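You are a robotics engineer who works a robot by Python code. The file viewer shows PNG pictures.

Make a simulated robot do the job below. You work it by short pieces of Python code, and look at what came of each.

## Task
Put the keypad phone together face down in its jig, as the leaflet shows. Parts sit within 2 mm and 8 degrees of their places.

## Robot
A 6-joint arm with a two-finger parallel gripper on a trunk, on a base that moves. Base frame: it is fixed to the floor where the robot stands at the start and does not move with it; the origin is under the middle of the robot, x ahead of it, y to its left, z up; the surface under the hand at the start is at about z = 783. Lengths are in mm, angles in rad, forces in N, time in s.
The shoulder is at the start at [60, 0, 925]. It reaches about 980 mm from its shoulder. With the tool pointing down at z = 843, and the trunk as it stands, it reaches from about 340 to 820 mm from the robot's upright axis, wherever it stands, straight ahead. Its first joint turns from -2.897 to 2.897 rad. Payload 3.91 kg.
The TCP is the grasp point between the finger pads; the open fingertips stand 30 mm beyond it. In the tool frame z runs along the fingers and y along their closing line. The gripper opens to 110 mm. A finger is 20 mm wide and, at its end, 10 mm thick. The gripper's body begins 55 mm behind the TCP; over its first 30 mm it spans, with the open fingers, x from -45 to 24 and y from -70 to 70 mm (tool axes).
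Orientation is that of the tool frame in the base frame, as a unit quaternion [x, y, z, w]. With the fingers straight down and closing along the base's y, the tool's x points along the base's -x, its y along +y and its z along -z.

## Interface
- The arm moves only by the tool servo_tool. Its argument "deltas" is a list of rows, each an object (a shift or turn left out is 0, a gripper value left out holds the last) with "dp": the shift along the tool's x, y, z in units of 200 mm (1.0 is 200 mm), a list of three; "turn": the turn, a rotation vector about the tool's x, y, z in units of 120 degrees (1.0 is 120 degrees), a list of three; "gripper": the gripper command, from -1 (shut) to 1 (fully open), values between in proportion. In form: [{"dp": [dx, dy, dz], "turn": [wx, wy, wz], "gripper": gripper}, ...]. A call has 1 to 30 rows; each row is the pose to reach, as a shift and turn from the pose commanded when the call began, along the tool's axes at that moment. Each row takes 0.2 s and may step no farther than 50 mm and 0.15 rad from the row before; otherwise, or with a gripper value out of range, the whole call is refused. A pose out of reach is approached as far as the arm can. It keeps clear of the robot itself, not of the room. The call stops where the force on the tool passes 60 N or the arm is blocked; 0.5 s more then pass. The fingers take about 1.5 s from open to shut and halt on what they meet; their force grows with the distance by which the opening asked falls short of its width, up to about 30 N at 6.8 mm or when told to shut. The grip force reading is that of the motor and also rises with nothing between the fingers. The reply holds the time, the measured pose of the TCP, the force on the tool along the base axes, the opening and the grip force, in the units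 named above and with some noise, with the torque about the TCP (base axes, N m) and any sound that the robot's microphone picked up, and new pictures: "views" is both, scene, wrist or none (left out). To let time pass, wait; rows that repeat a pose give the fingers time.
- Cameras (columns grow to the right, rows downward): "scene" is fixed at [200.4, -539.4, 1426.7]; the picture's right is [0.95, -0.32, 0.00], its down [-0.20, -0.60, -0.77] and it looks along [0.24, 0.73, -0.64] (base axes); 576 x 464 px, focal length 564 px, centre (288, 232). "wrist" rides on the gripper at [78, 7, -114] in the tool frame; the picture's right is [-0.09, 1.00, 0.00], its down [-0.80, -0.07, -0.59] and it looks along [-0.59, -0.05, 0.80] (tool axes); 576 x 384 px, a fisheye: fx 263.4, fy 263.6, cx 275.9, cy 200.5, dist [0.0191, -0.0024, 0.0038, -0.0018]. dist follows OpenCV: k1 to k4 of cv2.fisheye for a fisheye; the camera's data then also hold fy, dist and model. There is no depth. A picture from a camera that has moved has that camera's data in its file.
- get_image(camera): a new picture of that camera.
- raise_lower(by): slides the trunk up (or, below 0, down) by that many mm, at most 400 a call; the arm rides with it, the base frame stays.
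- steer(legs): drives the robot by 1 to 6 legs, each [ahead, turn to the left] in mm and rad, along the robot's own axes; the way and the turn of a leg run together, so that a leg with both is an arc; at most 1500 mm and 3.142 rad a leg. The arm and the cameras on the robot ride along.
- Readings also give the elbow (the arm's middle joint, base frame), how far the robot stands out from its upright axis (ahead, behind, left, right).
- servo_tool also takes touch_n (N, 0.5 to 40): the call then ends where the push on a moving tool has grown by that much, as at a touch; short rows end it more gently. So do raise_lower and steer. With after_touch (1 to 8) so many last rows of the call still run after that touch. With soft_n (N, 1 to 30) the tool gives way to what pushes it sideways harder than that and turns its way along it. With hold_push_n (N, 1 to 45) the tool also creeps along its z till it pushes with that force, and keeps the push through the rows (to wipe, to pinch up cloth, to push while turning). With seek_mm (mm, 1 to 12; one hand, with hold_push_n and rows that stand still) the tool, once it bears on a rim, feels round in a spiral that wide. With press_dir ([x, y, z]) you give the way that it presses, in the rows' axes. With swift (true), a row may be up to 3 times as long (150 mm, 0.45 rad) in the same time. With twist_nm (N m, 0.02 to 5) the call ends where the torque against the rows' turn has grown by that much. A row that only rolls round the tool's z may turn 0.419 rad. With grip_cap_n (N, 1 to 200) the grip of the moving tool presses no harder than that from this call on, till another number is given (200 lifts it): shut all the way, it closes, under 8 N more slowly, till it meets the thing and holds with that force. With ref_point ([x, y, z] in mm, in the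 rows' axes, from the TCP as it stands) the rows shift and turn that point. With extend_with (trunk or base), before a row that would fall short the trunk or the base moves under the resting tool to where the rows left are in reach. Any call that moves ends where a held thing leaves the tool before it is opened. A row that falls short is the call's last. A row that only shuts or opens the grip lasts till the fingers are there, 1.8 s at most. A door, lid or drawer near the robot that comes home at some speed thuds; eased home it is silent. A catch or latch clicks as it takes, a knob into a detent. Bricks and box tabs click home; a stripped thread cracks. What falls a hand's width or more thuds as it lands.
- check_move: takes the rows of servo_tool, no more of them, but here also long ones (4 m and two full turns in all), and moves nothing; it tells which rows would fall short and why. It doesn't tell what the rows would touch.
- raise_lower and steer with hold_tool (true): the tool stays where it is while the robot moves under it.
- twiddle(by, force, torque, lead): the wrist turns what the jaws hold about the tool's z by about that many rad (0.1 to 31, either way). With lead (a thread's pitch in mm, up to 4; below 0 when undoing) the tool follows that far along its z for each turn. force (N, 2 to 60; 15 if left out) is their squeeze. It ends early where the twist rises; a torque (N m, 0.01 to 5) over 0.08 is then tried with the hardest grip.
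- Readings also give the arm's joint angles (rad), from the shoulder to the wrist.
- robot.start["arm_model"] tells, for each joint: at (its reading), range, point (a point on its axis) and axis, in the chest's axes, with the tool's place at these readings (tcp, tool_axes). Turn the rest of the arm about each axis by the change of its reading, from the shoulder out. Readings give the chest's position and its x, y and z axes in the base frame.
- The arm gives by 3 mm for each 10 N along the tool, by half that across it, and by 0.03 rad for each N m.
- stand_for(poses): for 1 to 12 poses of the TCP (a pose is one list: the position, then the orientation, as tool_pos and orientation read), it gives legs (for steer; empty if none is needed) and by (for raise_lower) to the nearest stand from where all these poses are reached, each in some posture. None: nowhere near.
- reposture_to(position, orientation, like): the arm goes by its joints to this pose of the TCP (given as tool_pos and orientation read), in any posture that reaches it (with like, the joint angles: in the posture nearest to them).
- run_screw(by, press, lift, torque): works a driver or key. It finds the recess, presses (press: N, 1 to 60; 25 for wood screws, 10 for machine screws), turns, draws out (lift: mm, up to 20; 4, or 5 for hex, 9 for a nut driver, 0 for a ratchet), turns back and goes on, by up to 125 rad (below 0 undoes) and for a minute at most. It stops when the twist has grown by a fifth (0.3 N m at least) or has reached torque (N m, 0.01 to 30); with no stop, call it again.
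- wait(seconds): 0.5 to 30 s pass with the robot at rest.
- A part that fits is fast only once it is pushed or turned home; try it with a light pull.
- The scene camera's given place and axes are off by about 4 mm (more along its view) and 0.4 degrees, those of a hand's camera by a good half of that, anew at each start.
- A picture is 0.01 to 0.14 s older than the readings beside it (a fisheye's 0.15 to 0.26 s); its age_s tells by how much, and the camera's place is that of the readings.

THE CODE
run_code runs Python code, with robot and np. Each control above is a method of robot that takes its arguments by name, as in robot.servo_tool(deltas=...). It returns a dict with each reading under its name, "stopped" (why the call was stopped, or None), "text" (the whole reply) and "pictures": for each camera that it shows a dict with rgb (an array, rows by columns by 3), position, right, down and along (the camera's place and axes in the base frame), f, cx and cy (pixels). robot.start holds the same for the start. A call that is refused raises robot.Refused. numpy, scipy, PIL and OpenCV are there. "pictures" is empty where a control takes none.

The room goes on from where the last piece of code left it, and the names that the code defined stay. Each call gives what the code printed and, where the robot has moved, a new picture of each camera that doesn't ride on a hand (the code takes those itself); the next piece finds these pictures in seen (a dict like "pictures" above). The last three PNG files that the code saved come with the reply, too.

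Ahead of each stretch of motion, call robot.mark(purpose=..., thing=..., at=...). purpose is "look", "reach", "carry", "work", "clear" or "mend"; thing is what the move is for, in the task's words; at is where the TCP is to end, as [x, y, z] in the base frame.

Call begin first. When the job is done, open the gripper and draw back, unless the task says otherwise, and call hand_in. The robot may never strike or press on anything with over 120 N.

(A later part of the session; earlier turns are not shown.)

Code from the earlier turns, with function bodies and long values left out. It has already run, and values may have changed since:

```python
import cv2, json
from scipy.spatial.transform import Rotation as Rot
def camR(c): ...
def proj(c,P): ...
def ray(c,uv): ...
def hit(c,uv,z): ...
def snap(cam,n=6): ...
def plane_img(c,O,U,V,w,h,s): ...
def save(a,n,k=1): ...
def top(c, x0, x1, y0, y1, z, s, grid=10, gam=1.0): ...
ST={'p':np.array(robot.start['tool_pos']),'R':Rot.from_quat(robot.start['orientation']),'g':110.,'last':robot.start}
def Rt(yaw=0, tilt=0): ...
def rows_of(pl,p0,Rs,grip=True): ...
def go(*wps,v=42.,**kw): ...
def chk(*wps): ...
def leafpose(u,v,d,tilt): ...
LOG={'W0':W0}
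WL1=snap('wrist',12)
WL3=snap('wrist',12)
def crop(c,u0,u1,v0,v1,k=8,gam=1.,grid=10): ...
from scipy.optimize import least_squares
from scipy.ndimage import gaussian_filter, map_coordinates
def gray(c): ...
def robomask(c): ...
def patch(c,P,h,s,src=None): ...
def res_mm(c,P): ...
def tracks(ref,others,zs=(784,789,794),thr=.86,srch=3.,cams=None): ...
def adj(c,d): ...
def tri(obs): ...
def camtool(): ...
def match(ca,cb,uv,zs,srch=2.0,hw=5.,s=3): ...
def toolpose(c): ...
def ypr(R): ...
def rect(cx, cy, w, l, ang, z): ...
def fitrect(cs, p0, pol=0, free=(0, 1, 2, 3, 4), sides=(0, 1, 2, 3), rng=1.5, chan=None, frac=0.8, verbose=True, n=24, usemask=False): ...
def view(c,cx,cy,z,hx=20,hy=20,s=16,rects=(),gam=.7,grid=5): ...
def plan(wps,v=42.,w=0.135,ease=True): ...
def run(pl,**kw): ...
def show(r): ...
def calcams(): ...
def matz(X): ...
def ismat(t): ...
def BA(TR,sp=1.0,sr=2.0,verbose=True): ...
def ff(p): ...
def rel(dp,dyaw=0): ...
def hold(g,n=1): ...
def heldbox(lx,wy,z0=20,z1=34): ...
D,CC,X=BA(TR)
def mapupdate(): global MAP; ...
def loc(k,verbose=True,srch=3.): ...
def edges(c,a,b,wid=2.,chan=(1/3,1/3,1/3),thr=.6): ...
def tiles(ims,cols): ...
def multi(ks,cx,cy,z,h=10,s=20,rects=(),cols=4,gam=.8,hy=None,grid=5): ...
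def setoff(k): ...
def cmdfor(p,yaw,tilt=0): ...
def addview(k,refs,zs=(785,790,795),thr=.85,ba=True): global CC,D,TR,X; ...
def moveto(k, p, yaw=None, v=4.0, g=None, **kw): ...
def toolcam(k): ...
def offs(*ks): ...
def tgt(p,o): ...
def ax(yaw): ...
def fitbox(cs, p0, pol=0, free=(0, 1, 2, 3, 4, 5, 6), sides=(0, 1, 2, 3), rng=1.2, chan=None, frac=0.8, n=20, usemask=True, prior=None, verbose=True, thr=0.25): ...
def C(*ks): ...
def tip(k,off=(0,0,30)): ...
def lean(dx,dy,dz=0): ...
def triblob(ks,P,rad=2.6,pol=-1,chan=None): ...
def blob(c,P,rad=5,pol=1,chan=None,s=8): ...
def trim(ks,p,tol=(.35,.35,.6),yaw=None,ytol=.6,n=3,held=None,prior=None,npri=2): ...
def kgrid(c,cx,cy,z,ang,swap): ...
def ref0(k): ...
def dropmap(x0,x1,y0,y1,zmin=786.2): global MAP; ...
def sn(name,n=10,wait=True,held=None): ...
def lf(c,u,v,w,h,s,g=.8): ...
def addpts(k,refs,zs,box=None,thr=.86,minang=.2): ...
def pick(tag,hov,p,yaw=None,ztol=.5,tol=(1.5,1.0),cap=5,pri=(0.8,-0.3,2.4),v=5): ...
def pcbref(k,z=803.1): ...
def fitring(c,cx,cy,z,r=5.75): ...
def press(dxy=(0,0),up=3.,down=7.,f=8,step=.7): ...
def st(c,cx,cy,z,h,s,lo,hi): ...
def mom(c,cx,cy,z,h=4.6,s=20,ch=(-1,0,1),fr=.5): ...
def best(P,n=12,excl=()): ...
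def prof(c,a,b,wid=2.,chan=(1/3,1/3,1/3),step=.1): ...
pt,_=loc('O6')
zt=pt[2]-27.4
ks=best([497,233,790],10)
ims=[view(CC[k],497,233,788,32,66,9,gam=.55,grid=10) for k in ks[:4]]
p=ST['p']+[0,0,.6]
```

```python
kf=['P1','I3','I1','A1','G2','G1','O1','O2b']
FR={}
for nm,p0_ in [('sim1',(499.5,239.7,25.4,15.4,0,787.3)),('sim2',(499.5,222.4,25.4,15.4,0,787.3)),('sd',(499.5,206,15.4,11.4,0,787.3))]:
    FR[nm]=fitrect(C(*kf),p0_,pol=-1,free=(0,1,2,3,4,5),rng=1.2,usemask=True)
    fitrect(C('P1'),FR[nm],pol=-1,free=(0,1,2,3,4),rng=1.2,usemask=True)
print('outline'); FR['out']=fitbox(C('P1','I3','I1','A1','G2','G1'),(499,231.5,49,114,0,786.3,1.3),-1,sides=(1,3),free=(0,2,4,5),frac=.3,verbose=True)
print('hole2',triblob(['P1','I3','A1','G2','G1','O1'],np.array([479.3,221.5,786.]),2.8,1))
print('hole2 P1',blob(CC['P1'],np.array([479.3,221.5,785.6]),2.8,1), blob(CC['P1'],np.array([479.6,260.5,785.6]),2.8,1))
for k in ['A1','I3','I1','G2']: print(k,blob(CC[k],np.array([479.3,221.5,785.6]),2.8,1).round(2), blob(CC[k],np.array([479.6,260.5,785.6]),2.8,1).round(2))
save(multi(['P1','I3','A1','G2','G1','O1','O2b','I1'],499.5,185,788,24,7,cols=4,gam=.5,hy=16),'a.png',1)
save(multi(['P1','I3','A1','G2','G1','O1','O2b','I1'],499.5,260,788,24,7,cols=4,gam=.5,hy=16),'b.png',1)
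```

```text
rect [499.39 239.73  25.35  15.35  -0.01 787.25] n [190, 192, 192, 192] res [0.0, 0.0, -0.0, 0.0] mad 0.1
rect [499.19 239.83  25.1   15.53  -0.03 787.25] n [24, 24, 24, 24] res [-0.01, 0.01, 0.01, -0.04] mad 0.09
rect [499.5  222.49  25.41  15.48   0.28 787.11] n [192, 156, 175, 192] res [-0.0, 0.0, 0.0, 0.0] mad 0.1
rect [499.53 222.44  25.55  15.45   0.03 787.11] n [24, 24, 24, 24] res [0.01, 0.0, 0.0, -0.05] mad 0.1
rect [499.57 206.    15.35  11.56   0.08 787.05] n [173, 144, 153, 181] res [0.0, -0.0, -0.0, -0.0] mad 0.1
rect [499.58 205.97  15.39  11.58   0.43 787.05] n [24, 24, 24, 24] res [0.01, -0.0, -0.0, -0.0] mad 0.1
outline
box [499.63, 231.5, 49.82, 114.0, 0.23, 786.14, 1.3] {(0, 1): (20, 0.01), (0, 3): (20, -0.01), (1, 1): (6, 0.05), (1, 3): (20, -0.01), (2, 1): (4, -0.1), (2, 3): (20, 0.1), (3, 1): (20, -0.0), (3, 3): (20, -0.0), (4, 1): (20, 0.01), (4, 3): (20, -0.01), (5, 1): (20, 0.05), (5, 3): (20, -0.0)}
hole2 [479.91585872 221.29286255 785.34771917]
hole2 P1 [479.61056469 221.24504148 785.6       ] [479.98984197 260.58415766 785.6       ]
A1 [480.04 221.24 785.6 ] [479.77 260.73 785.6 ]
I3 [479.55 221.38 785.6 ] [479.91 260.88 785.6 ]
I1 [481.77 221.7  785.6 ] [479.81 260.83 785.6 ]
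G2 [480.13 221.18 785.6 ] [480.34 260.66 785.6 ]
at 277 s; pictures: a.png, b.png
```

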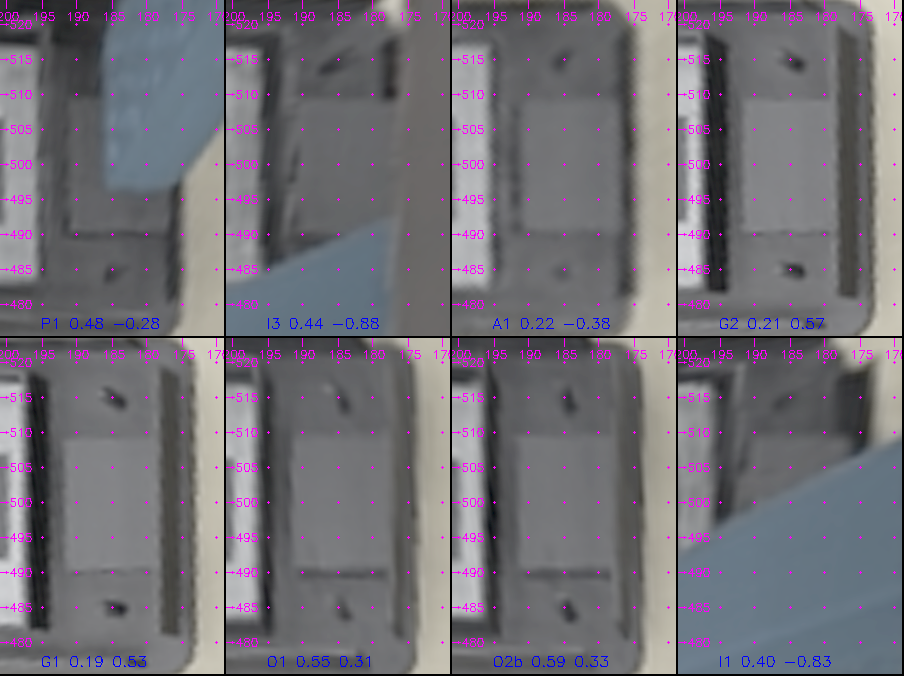

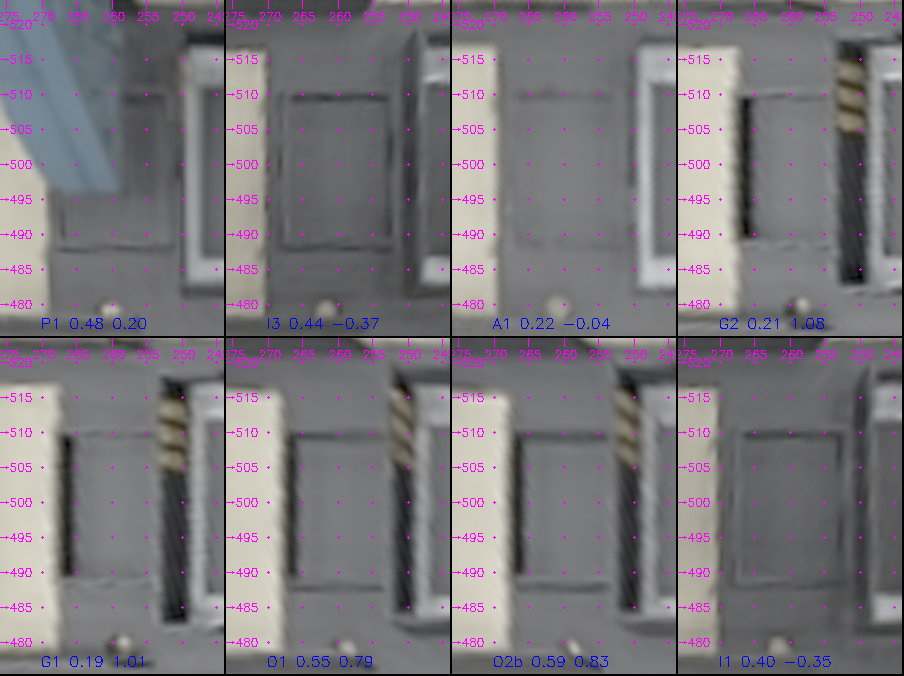

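```python
FRM=[m for m in MAP if 472<m[2][0]<527 and 172<m[2][1]<291]
dropmap(472,528,172,291,zmin=700)
o=(offs('P1')*2+np.array([.6,-.2,2.5]))/3
r=go((tgt([499.55,222.5,827],o),None,61,6),(tgt([499.55,222.5,819.7],o),None,61,4),touch_n=5)
sn('P2a',6); loc('P2a')
save(view(CC['P2a'],499.5,231,791.8,32,64,10,gam=.55,grid=10),'a.png',1)
```

```text
dropped 58
t 278.4 pos [499.2, 222.4, 816.6] ypr [-0.0, 0.11, -0.34] cmd [498.9 222.4 816.8] F [-0.3, -0.5, 0.7] T [0.02, -0.01, 0.05] gap 61.3 gf 0.1
  mean F [0.23, -0.28, -0.15] pos [499.3, 222.3, 816.9] gap 61.3 gf 0.0 []
P2a n 27 med 0.21 d [-0.1  0.4 -0.8  1.   1.6  1.7] TRUE [498.71 222.33 820.48] [0.04 0.16 0.05] read [499.3 222.3 816.9] cmd [498.86 222.36 816.8 ]
at 279 s; pictures: scene, a.png
```

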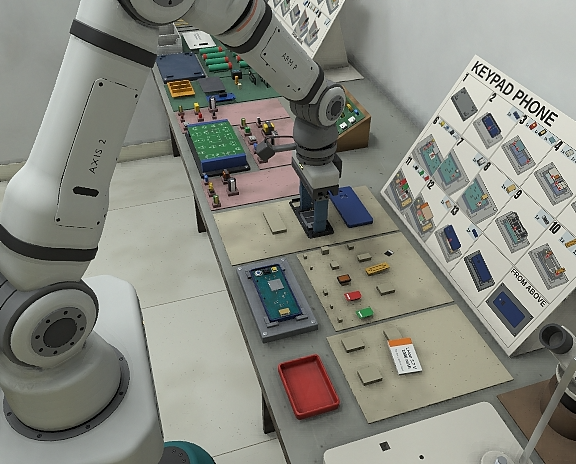

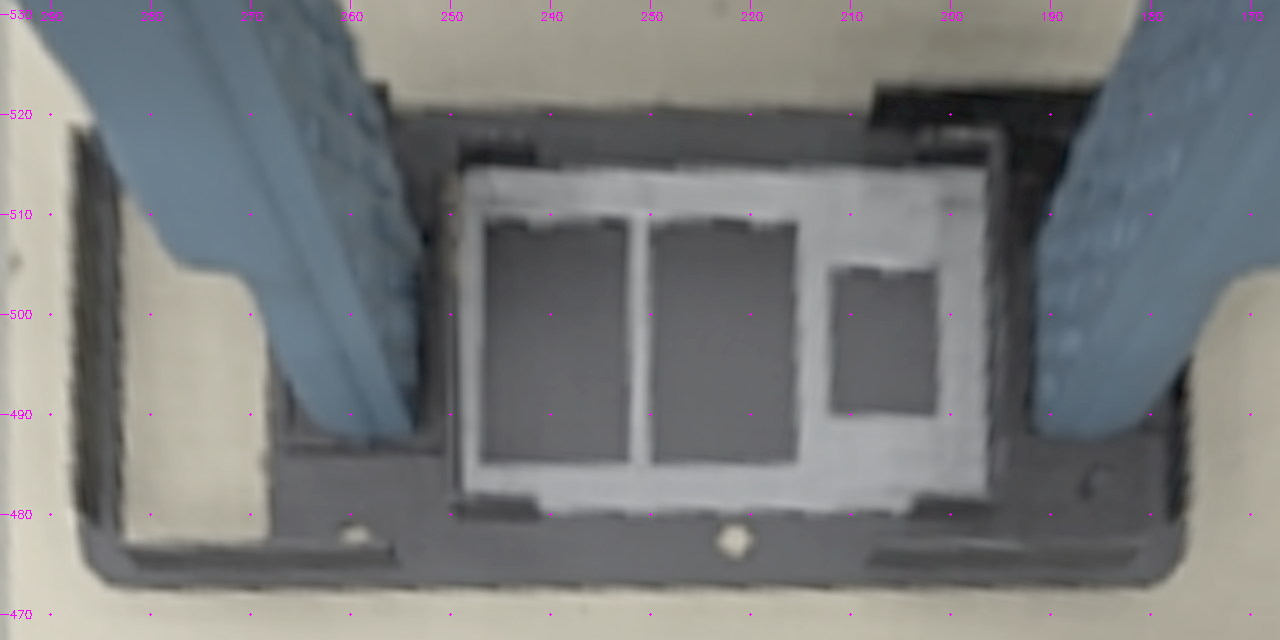

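```python
r=go((ST['p']+[0.5,0,-1.0],None,None,.6),touch_n=4)
sn('P2c',8); loc('P2c')
r=run(hold(0),grip_cap_n=12)
sn('P2b',10); loc('P2b')
# frame model in its own axes (origin: centre of plate, underside)
FM=dict(sim1=(0,8.25,25.4,15.4,2.15),sim2=(0,-9.03,25.4,15.45,2.15),sd=(0,-25.5,15.4,11.56,2.15))
def segs_rect(cx,cy,w,l,z,pol,sides=(0,1,2,3)):
    Q=rect(cx,cy,w,l,0,z); return [(Q[s],Q[(s+1)%4],pol) for s in sides]
FSEG=sum([segs_rect(*FM[k],-1) for k in FM],[])
def xf(q,P):
    R=Rot.from_euler('zyx',[q[3],q[4],q[5]],degrees=True).as_matrix(); return np.array(P)@R.T+q[:3]
def fitmodel(cs,segs,q0,free=(0,1,3),rng=1.3,chan=None,n=20,frac=.8,thr=.4,verbose=True,sig=(9,9,9,9,9,9),usemask=False):
    q=np.array(q0,float); free=list(free); q00=q.copy(); sig=np.array(sig,float)
    for it in range(3):
        obs=[]
        for c in cs:
            img=c['rgb'].mean(2) if chan is None else c['rgb']@np.array(chan,float)
            for si,(a,b,pol) in enumerate(segs):
                A,B=xf(q,a),xf(q,b); e=(B-A)/np.linalg.norm(B-A); nr=np.array([e[1],-e[0],0]); uvs=[]
                for t in np.linspace(.5-frac/2,.5+frac/2,n):
                    rr=rng if it==0 else min(rng,.9); ds=np.arange(-rr-.5,rr+.51,.1); uv=proj(c,A+(B-A)*t+ds[:,None]*nr)
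                    if uv.min()<1 or uv[:,0].max()>img.shape[1]-2 or uv[:,1].max()>img.shape[0]-2: continue
                    if usemask and c['mask'][int(uv[len(uv)//2,1]),int(uv[len(uv)//2,0])]==0: continue
                    g=gaussian_filter(map_coordinates(img,[uv[:,1],uv[:,0]],order=1),2.5,order=1,mode='nearest'); g=abs(g) if pol==0 else -pol*g
                    i=5+g[5:-5].argmax()
                    if g[i]<thr or i in(5,len(g)-6): continue
                    uvs.append(uv[i])
                if uvs: obs.append((c,si,np.array([ray(c,u) for u in uvs])))
        def res(qq):
            out=[]
            for c,si,ds in obs:
                A,B=xf(qq,segs[si][0]),xf(qq,segs[si][1]); e=(B-A)/np.linalg.norm(B-A); nr=np.array([e[1],-e[0],0]); up=np.cross(nr,e)
                t=((A-c['position'])@up)/(ds@up); out.append((c['position']+t[:,None]*ds-A)@nr)
            return out
        def f(v):
            qq=q.copy(); qq[free]=v; return np.r_[np.concatenate(res(qq)),(v-q00[free])/sig[free]*.5]
        q[free]=least_squares(f,q[free],loss='soft_l1',f_scale=.15).x
    if verbose: print('model',q.round(2).tolist(),[(o[1],len(r),round(float(np.median(r)),2)) for o,r in zip(obs,res(q))] if verbose==2 else '')
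    return q
for k in ['P1','P2a','P2c','P2b']:
    q=fitmodel([CC[k]],FSEG,(499.5,231.5,785,0,0,0),free=(0,1,3)); print('   rel',(q[:3]-toolpose(CC[k])[0]).round(2))
    q=fitmodel([CC[k]],FSEG,(499.5,231.5,785,0,0,0),free=(0,1,2,3)); print('   rel',(q[:3]-toolpose(CC[k])[0]).round(2))
save(view(CC['P2b'],499.5,231,787.15,32,64,10,gam=.55,grid=10),'a.png',1)
```

```text
t 279.6 pos [499.5, 222.3, 816.2] ypr [0.0, 0.0, -0.34] cmd [499.4 222.4 815.8] F [0.8, -0.2, 0.5] T [-0.05, 0.02, 0.01] gap 61.3 gf 0.1
  mean F [0.31, -0.05, 0.85] pos [499.5, 222.4, 816.1] gap 61.3 gf 0.1 []
P2c n 23 med 0.25 d [ 0.5  0.5 -2.6  0.   5.1  0.4] TRUE [498.8 222.4 820. ] [0.06 0.1  0.1 ] read [499.5 222.4 816.1] cmd [499.36 222.36 815.8 ]
t 281.0 pos [499.7, 222.2, 816.3] ypr [-0.23, 0.0, 0.0] cmd [499.4 222.4 815.8] F [0.2, 0.2, 0.1] T [-0.04, -0.01, 0.0] gap 54.9 gf 10.8
   > mean force: [-0.25, 0.12, 0.8]
  mean F [0.14, 0.14, 0.4] pos [499.7, 222.3, 816.3] gap 55.0 gf 10.9 []
P2b n 28 med 0.26 d [-0.1 -0.2 -1.4  0.4  4.8  2. ] TRUE [499.05 222.29 819.95] [0.05 0.06 0.22] read [499.7 222.3 816.3] cmd [499.36 222.36 815.8 ]
model [499.4, 231.52, 785.0, 0.32, 0.0, 0.0] 
   rel [ -0.34   8.31 -47.6 ]
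model [499.22, 231.53, 785.39, 0.3, 0.0, 0.0] 
   rel [ -0.52   8.33 -47.2 ]
model [499.8, 231.49, 785.0, -0.05, 0.0, 0.0] 
   rel [  1.09   9.16 -35.48]
model [499.49, 231.52, 785.6, -0.07, 0.0, 0.0] 
   rel [  0.78   9.19 -34.87]
model [499.86, 231.47, 785.0, -0.14, 0.0, 0.0] 
   rel [  1.06   9.07 -35.  ]
model [499.54, 231.5, 785.6, -0.17, 0.0, 0.0] 
   rel [  0.75   9.11 -34.4 ]
model [499.95, 231.32, 785.0, -0.12, 0.0, 0.0] 
   rel [  0.9    9.04 -34.95]
model [499.76, 231.33, 785.38, -0.11, 0.0, 0.0] 
   rel [  0.71   9.04 -34.57]
at 282 s; pictures: scene, a.png
```

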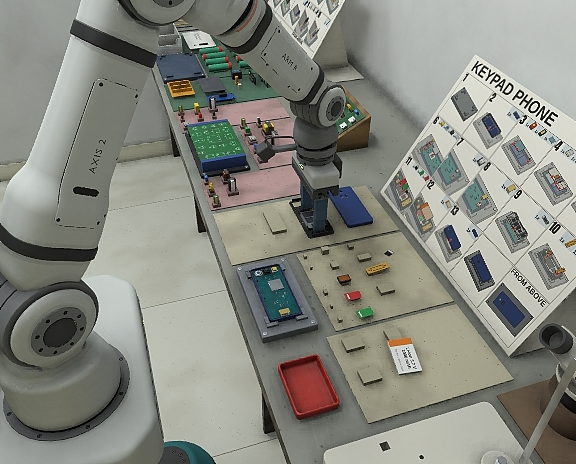

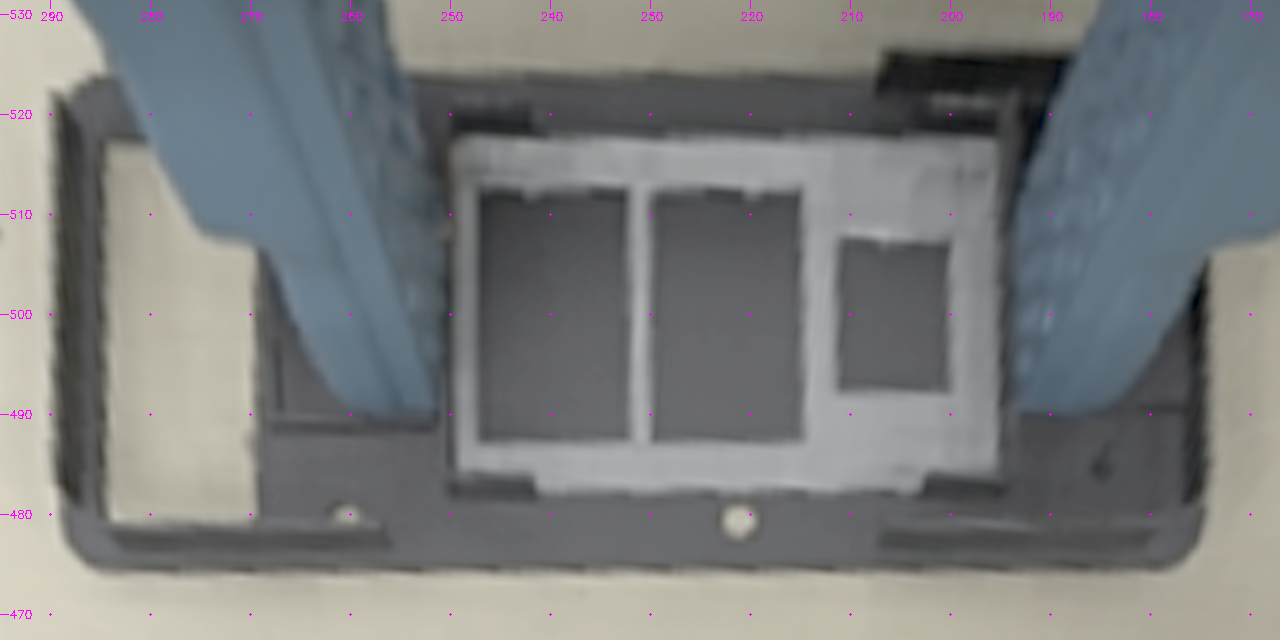

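```python
relF=np.array([.8,9.05,-34.75]); tp=np.array([375.0,52.7])-relF[:2]
robot.mark(purpose="carry",thing="mid frame",at=[tp[0],tp[1],839.2])
p0=ST['p'].copy(); O1=np.array([.9,-.2,2.7])
r=go((p0+[0,0,10],None,None,10),(p0+[-8,-10,32],None,None,25),(tgt([tp[0]+10,tp[1]+14,857],O1),None,None,36),(tgt([tp[0],tp[1],851],O1),None,None,12),(tgt([tp[0],tp[1],845],O1),None,None,6))
sn('P3',12,held=(56,136)); pt,_=loc('P3')
q=fitmodel([CC['P3']],FSEG,(*(pt+relF),0,0,0),free=(0,1,3)); print('   rel',(q[:3]-pt).round(2))
q6=fitmodel([CC['P3']],FSEG,(*(pt+relF),0,0,0),free=(0,1,2,3,4,5),sig=(9,9,2,9,2,2))
save(view(CC['P3'],375,52.7,q[2]+.6,40,64,10,gam=.55,grid=10),'a.png',1)
```

```text
t 284.2 pos [372.9, 43.3, 844.0] ypr [-0.11, 0.0, 0.0] cmd [373.3  43.9 842.3] F [-0.2, 0.2, 1.1] T [0.0, 0.02, 0.0] gap 55.0 gf 10.6
  mean F [-0.49, -0.18, -0.12] pos [372.9, 43.5, 844.5] gap 55.0 gf 11.4 []
P3 n 26 med 0.11 d [ 0.3  0.7  0.3  0.7 -1.3 -1. ] TRUE [373.24  43.38 846.66] [0.04 0.09 0.  ] read [372.9  43.5 844.5] cmd [373.3   43.85 842.3 ]
model [374.0, 52.29, 811.91, 0.03, 0.0, 0.0] 
   rel [  0.76   8.91 -34.75]
model [373.95, 52.3, 812.02, 0.27, -0.13, 0.5]
at 285 s; pictures: scene, a.png
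```

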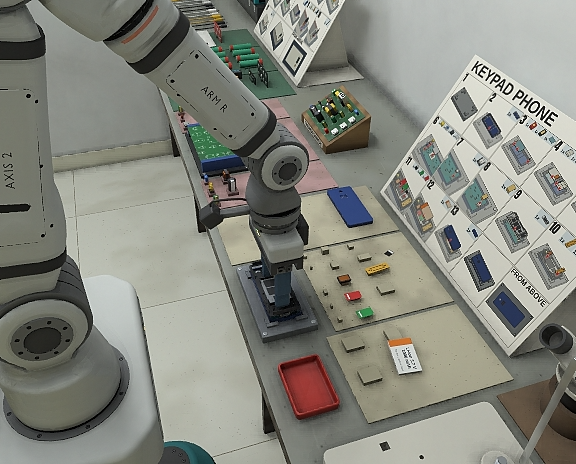

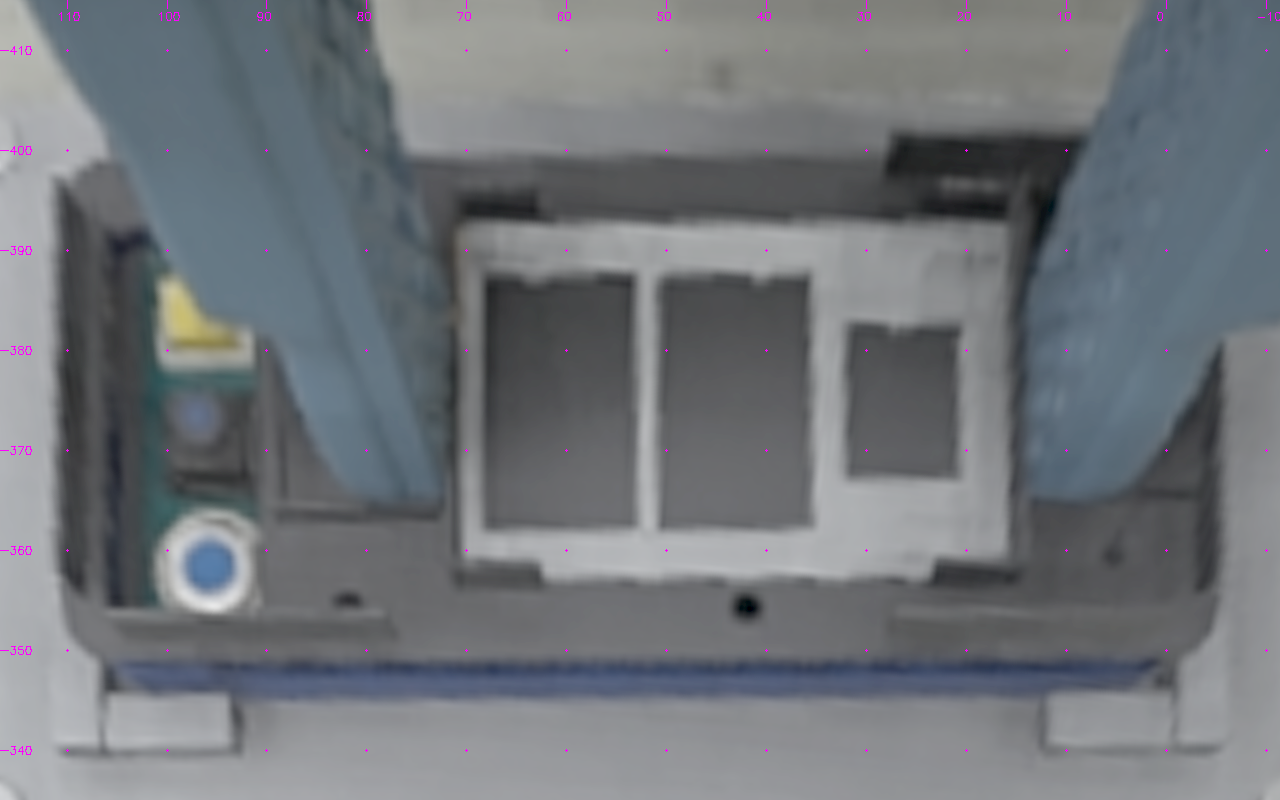

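```python
r=go((ST['p']+[0.8,0.4,-2.0],None,None,2.),(ST['p']+[0.8,0.4,-4.2],None,None,1.5),touch_n=5)
sn('P4',12,held=(56,136)); pt,_=loc('P4')
q=fitmodel([CC['P4']],FSEG,(*(pt+relF),0,0,0),free=(0,1,3)); print('   rel',(q[:3]-pt).round(2))
print('hole',blob(CC['P4'],np.array([q[0]-19.9,q[1]-10.3,q[2]+1.1]),2.8,-1).round(2))
save(view(CC['P4'],375,52.7,q[2]+.6,40,64,10,gam=.55,grid=10),'a.png',1)
```

```text
t 285.8 pos [376.0, 44.6, 838.5] ypr [-0.11, 0.0, 0.0] cmd [374.1  44.3 838.1] F [0.3, 0.1, 0.1] T [0.02, 0.02, 0.04] gap 55.0 gf 10.4
  mean F [-0.13, -0.04, -0.16] pos [375.9, 44.5, 838.5] gap 55.0 gf 10.2 []
P4 n 29 med 0.11 d [ 0.7  0.8 -0.3  1.2  0.2 -1.1] TRUE [375.21  44.26 842.38] [0.07 0.07 0.05] read [375.9  44.5 838.5] cmd [374.1   44.25 838.1 ]
model [375.98, 53.19, 807.63, 0.05, 0.0, 0.0] 
   rel [  0.77   8.93 -34.75]
hole [356.15  42.94 808.73]
at 286 s; pictures: scene, a.png
```

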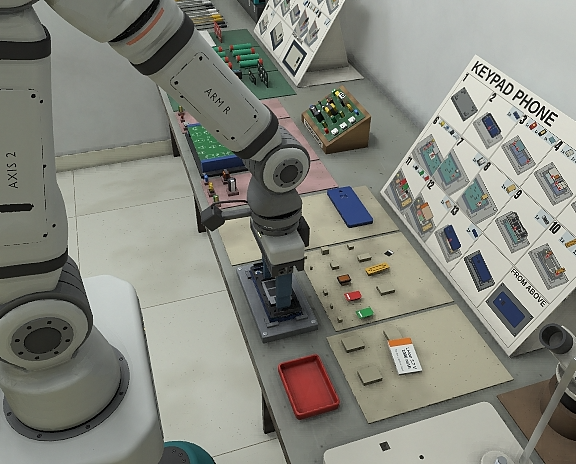

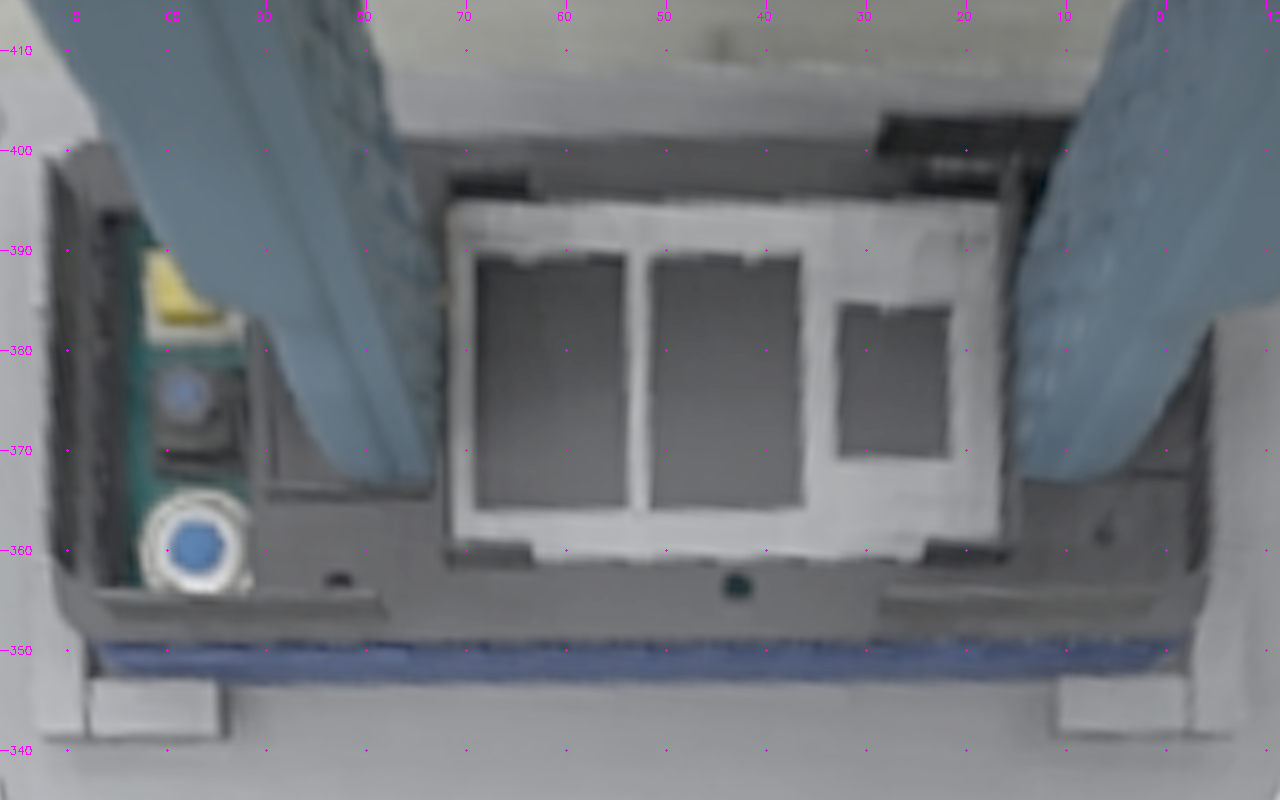

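```python
k=trim(['P3','P4'],[374.15,43.75,842.0],tol=(.35,.35,1.),prior=O1,npri=1,held=(56,136),n=3)
pt,_=toolpose(CC[k]); q=fitmodel([CC[k]],FSEG,(*(pt+relF),0,0,0),free=(0,1,3))
print('hole',blob(CC[k],np.array([q[0]-19.9,q[1]-10.3,q[2]+1.1]),2.8,-1).round(2))
print('motor',mom(CC[k],361.65,98,804.8))
```

```text
mean F [0.71, -0.22, -0.08] pos [374.0, 44.9, 838.8] gap 55.0 gf 10.5 []
T31 n 26 med 0.11 d [-0.5  0.2 -0.3  1.1 -0.8 -1. ] TRUE [374.16  43.71 841.32] [ 0.04  0.09 -0.  ] read [374.   44.9 838.8] cmd [373.5   43.97 838.1 ]
   moved [-0.6  -0.28  0.  ] got [-1.05 -0.55 -1.05]
err [-0.01  0.04  0.68] T31
model [374.92, 52.62, 806.57, 0.02, 0.0, 0.0] 
hole [355.08  42.38 807.67]
motor (array([361.77,  98.13]), array([5.11, 5.29]), np.float64(104.0))
at 287 s; pictures: scene
```

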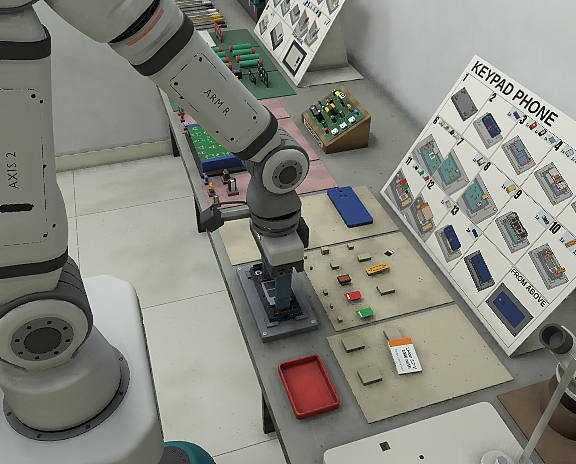

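```python
r=go((ST['p']+[0,0,-6],None,None,.6),touch_n=9)
sn('P5',12,held=(56,136)); pt,_=loc('P5')
q=fitmodel([CC['P5']],FSEG,(*(pt+relF),0,0,0),free=(0,1,3)); print('   rel',(q[:3]-pt).round(2))
q6=fitmodel([CC['P5']],FSEG,(*(pt+relF),0,0,0),free=(0,1,2,3,4,5),sig=(9,9,2,9,2,2))
save(view(CC['P5'],375,52.7,q[2]+1.1,40,64,10,gam=.55,grid=10),'a.png',1)
```

```text
t 289.5 pos [375.3, 43.7, 835.0] ypr [-0.11, 0.0, 0.0] cmd [373.5  44.  832.1] F [-0.1, -1.0, 6.5] T [0.01, 0.01, 0.01] gap 55.0 gf 10.9
   > heard: snap
  mean F [-0.06, 0.21, 6.4] pos [375.3, 43.7, 835.0] gap 55.0 gf 10.5 []
P5 n 26 med 0.14 d [-0.5  0.6  0.7  1.8 -1.2 -1.8] TRUE [374.89  43.98 838.25] [ 0.03  0.06 -0.02] read [375.3  43.7 835. ] cmd [373.5   43.97 832.1 ]
model [375.66, 52.87, 803.5, -0.02, 0.0, 0.0] 
   rel [  0.77   8.9  -34.75]
model [375.58, 52.88, 803.66, 0.24, -0.11, 0.56]
at 290 s; pictures: scene, a.png
```

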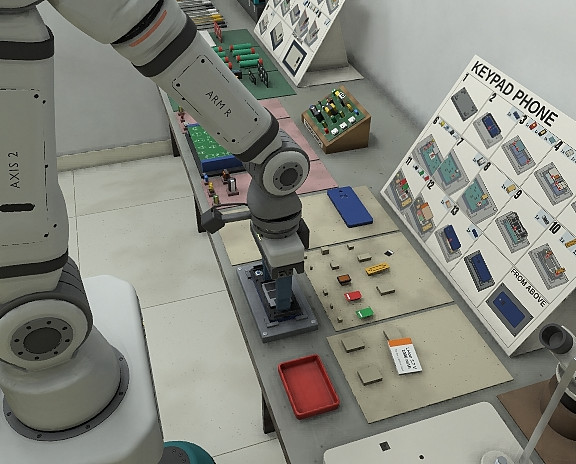

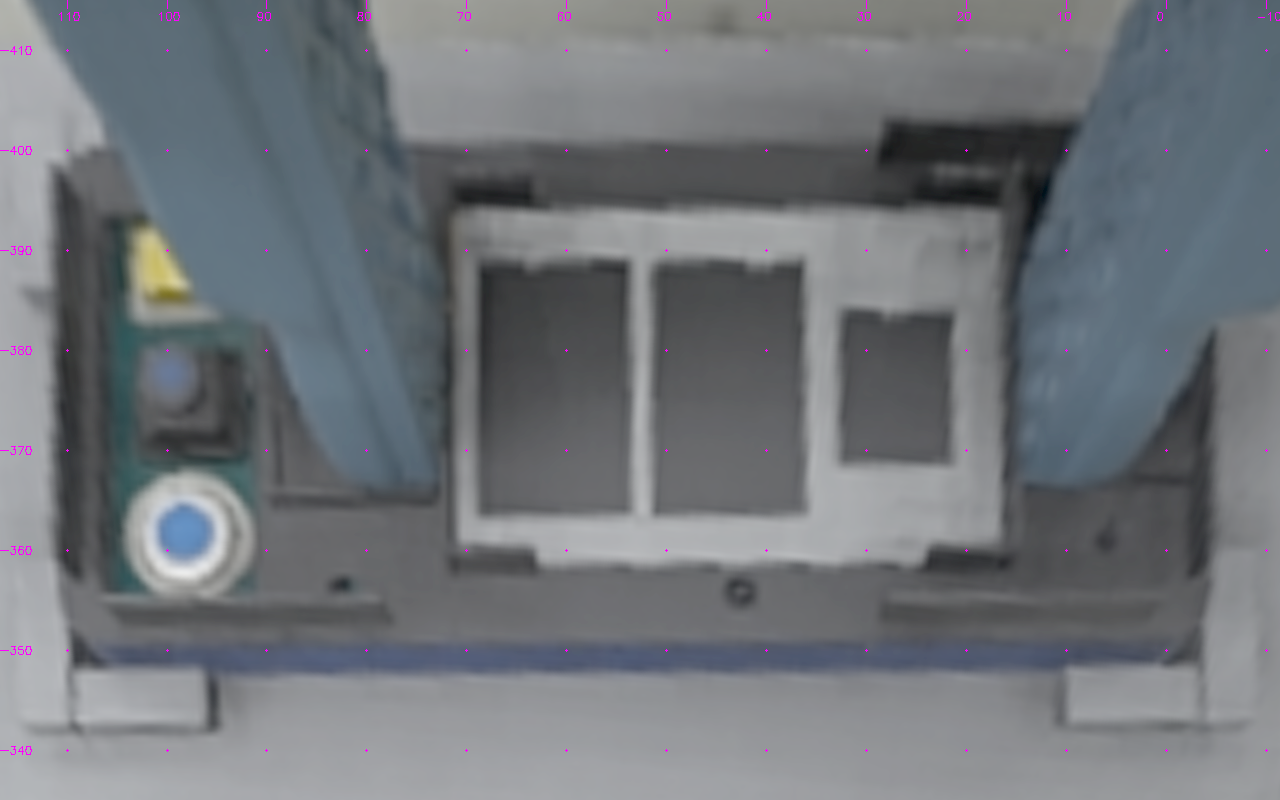

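```python
robot.mark(purpose="work",thing="mid frame",at=[374.9,44,839.5])
r=go((ST['p']+[0,0,3.6],None,None,1.2))
sn('P6',6,held=(56,136)); pt,_=loc('P6')
q=fitmodel([CC['P6']],FSEG,(*(pt+relF),0,0,0),free=(0,1,3))
```

```text
t 290.8 pos [375.3, 43.8, 835.1] ypr [-0.11, 0.0, 0.0] cmd [373.5  44.  835.7] F [0.8, -0.2, -2.5] T [-0.06, -0.01, 0.0] gap 55.0 gf 10.9
  mean F [-0.02, 0.18, -2.41] pos [375.3, 43.8, 835.1] gap 55.0 gf 10.6 []
P6 n 26 med 0.13 d [-0.5  0.6  0.6  1.9 -1.3 -1.9] TRUE [374.87  43.98 838.4 ] [ 0.03  0.11 -0.09] read [375.3  43.8 835.1] cmd [373.5   43.97 835.7 ]
model [375.61, 52.83, 803.65, 0.02, 0.0, 0.0]
at 291 s; pictures: scene
```

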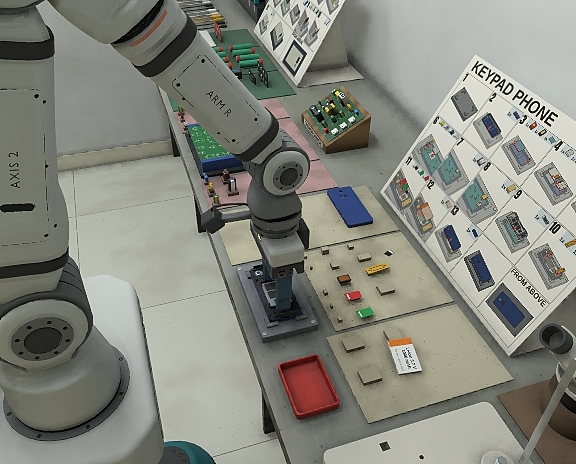

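```python
ks=best([491.5,52,795],8); print(ks)
save(multi(ks,491.5,52,795,15,11,cols=4,hy=14),'a.png',1)
ks2=best([552,61,793],8); print(ks2,[round(res_mm(CC[k],np.array([552,61,793])),2) for k in ks2])
save(multi(ks2,552,61,793,27,10,cols=4,hy=16),'b.png',1)
save(tiles([lf(WL1,10+81*4,31+88,88,92,11), lf(WL3,10,31+88*2,88,92,11)],2),'c.png',1)
```

```text
['G3', 'G1', 'M2b', 'M1', 'T2', 'C6', 'K2b', 'O2b']
['G3', 'G1', 'H2', 'H1', 'C3', 'C2', 'M2b', 'M1'] [np.float64(0.76), np.float64(0.78), np.float64(0.96), np.float64(0.99), np.float64(1.07), np.float64(1.08), np.float64(1.08), np.float64(1.09)]
at 291 s; pictures: a.png, b.png, c.png
```

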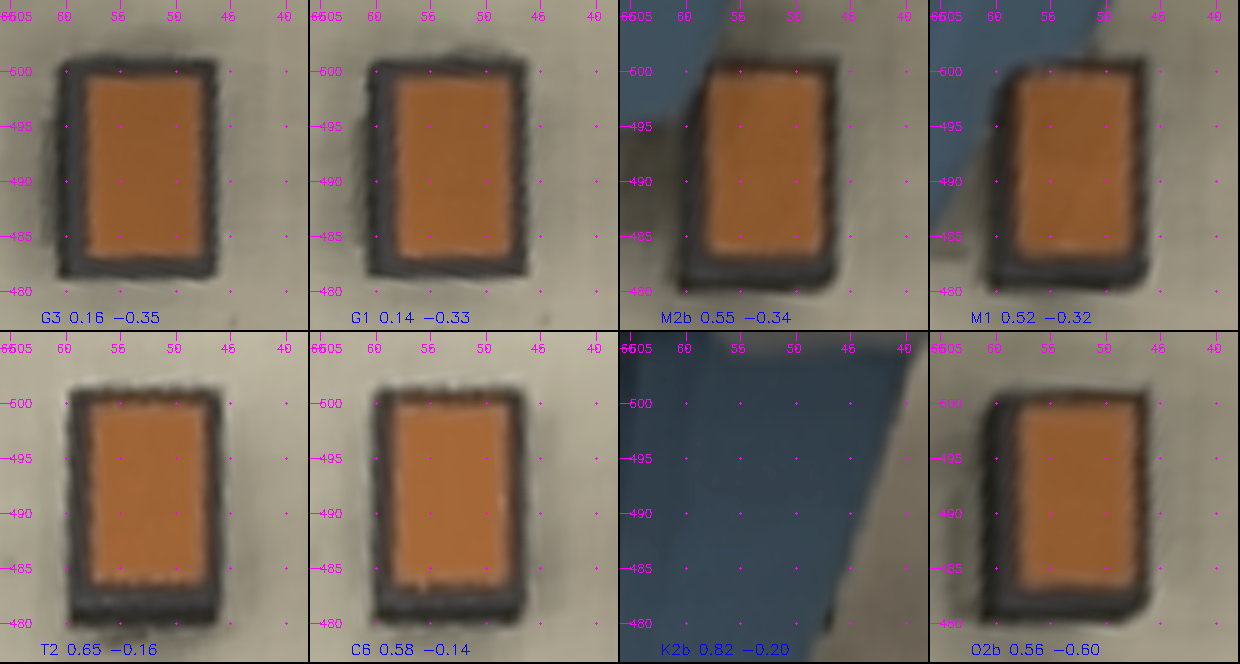

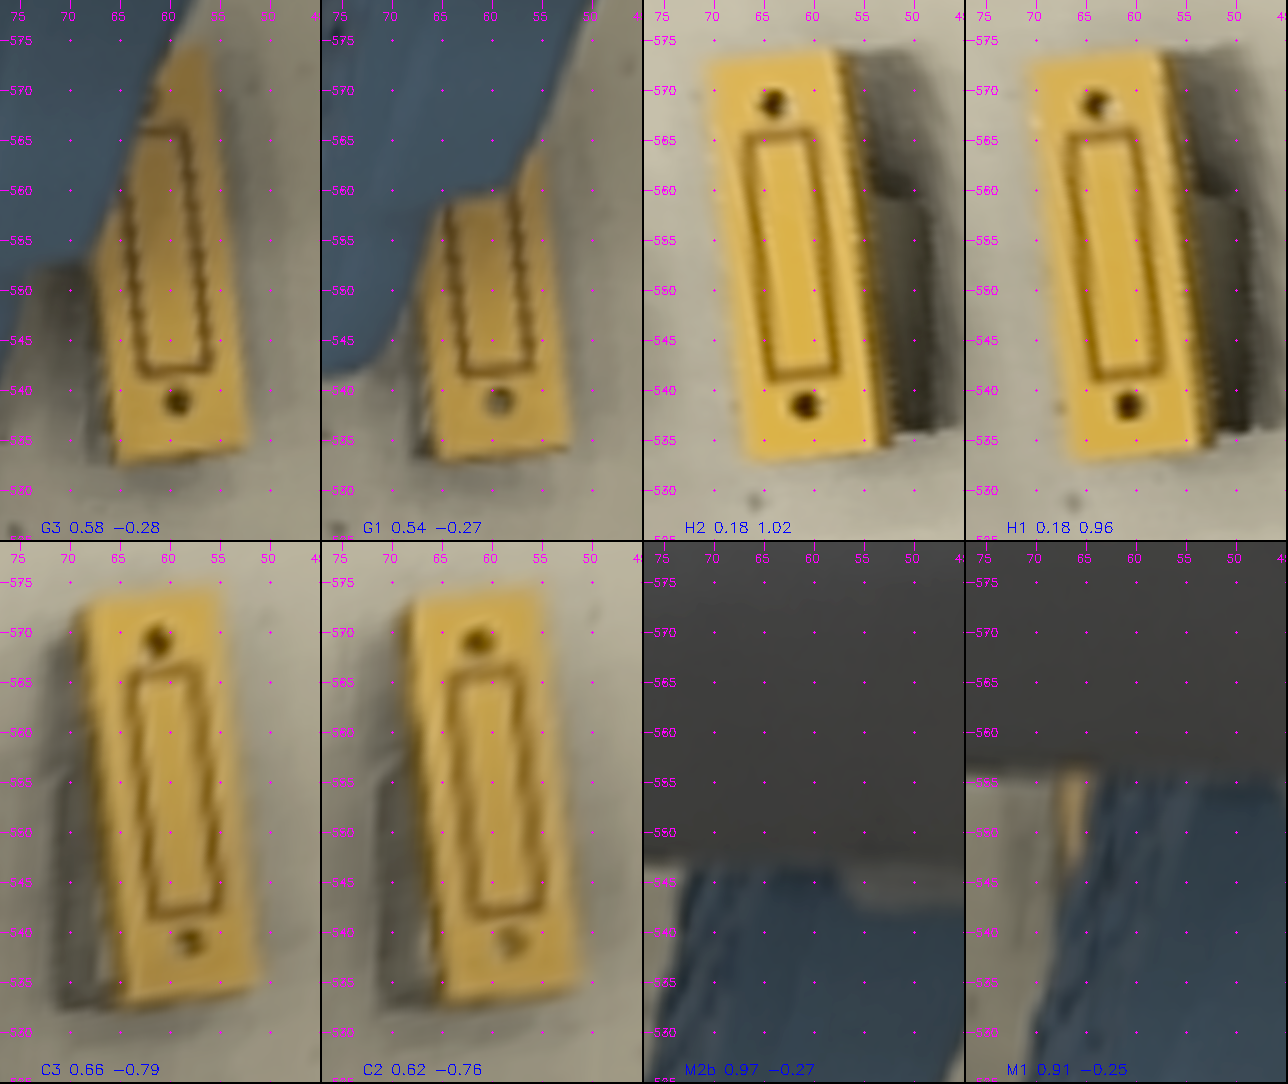

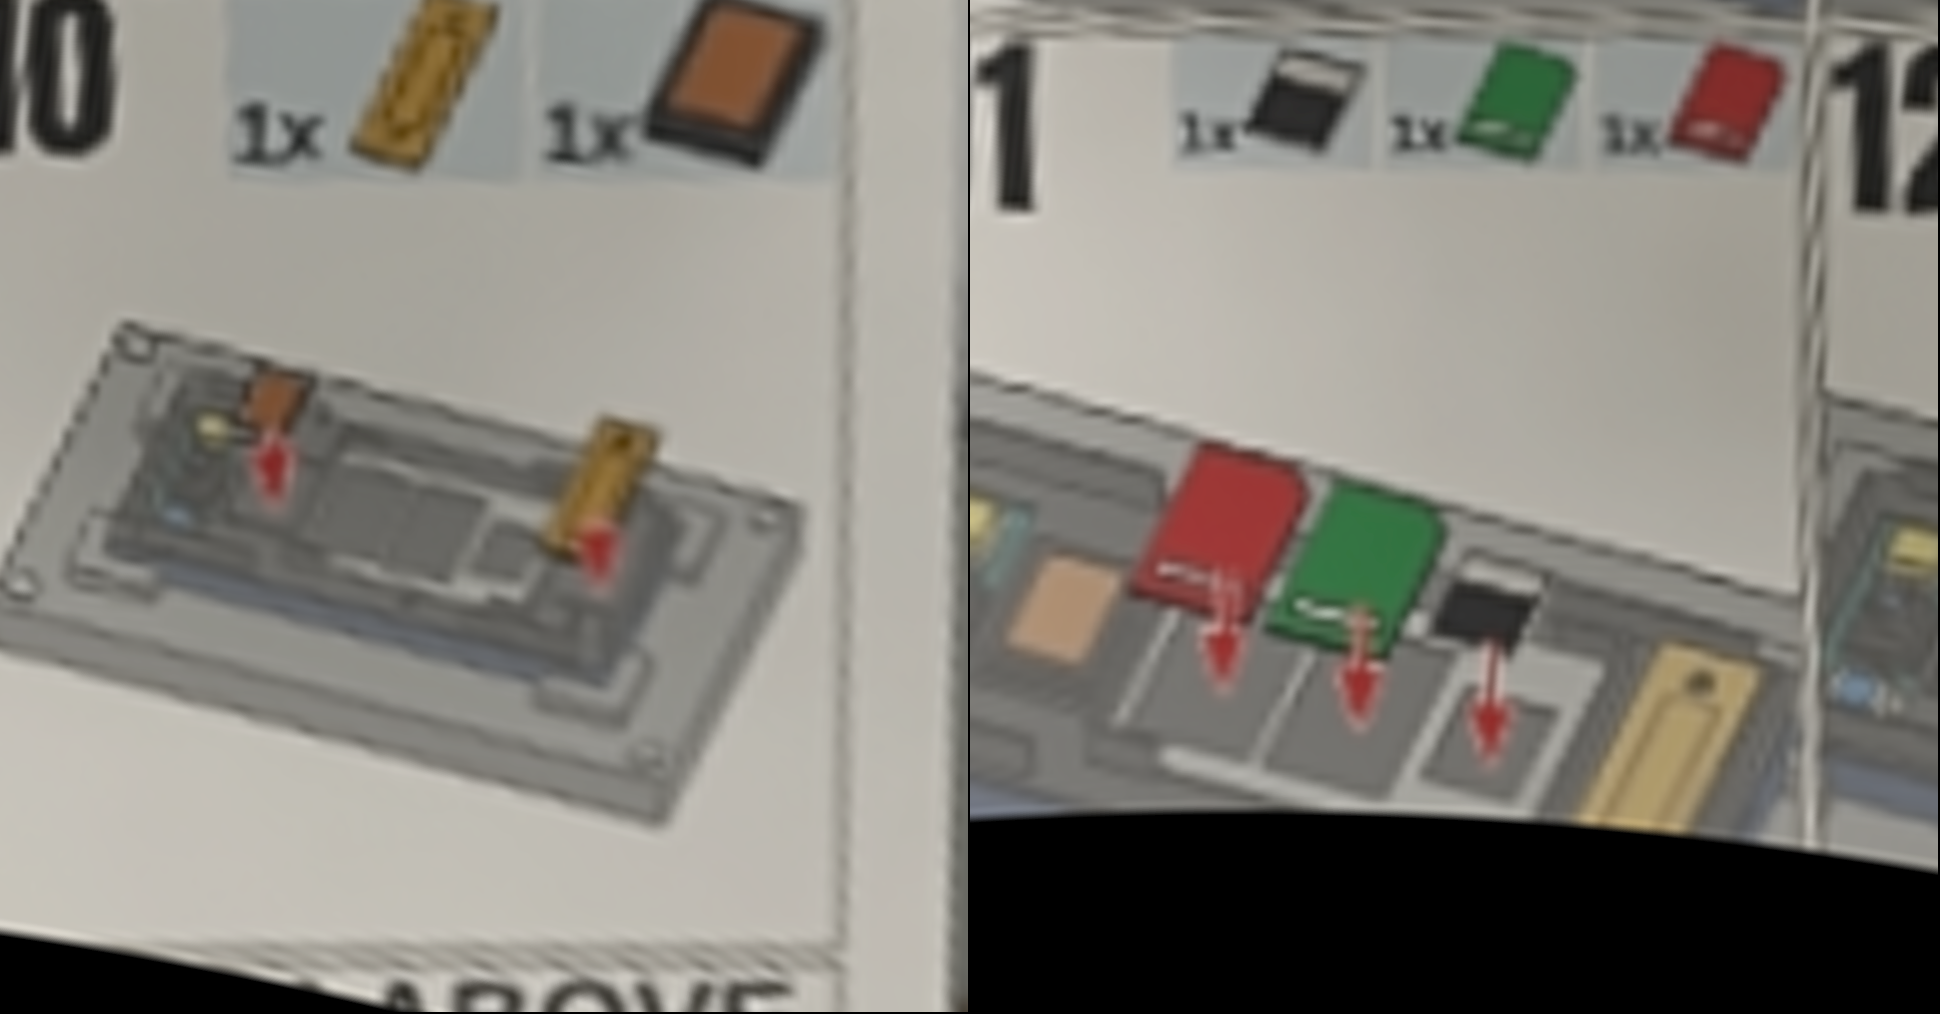

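```python
def side(c,x,y0,y1,z0,z1,s=16,gam=.6,axis='x',grid=2):
    # picture projected on a vertical plane
    u=np.linspace(y1,y0,int((y1-y0)*s)); v=np.linspace(z1,z0,int((z1-z0)*s)); U_,V_=np.meshgrid(u,v)
    P=np.stack([0*U_+x,U_,V_],-1) if axis=='x' else np.stack([U_,0*U_+x,V_],-1)
    uv=proj(c,P.reshape(-1,3)).reshape(*U_.shape,2).astype(np.float32)
    im=cv2.remap(c['rgb'].astype(np.float32),uv[...,0],uv[...,1],cv2.INTER_CUBIC); im=(255*(np.clip(im,0,255)/255)**gam).astype(np.uint8)
    for z in np.arange(np.ceil(z0/grid)*grid,z1,grid):
        yy=int((z1-z)*s); cv2.line(im,(0,yy),(8,yy),(255,0,255),1); cv2.putText(im,'%g'%z,(10,yy+4),0,.4,(255,0,255),1)
        for y in np.arange(np.ceil(y0/5)*5,y1,5): cv2.circle(im,(int((y1-y)*s),yy),1,(255,0,255),-1)
    for y in np.arange(np.ceil(y0/5)*5,y1,5): cv2.putText(im,'%g'%y,(int((y1-y)*s)-10,12),0,.4,(255,0,255),1)
    return im
c=toolcam('P1')  # yaw -90 frame: +y toward camera, +x tool y
print(LOG['P1']['gap'])
save(tiles([side(c,10,-58,-25,-36,0,16,axis='y'),side(c,10,25,58,-36,0,16,axis='y')],2),'a.png',1)
# far side tab inner face and near side tab outer face
ims=[side(CC[k],522.0,172,212,783,796,16) for k in ['P1','O1','O2b','I3']]+[side(CC[k],476.0,172,212,783,796,16) for k in ['P1','P2a','O1','O2b']]
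save(tiles(ims,2),'b.png',1)
ims=[side(CC[k],176.5,474,526,783,796,12,axis='y') for k in ['G2','G1','O1','D1']]+[side(CC[k],185,474,526,783,796,12,axis='y') for k in ['G2','G1','I3','D1']]
save(tiles(ims,2),'c.png',1)
```

```text
64.4
at 291 s; pictures: a.png, b.png, c.png
```

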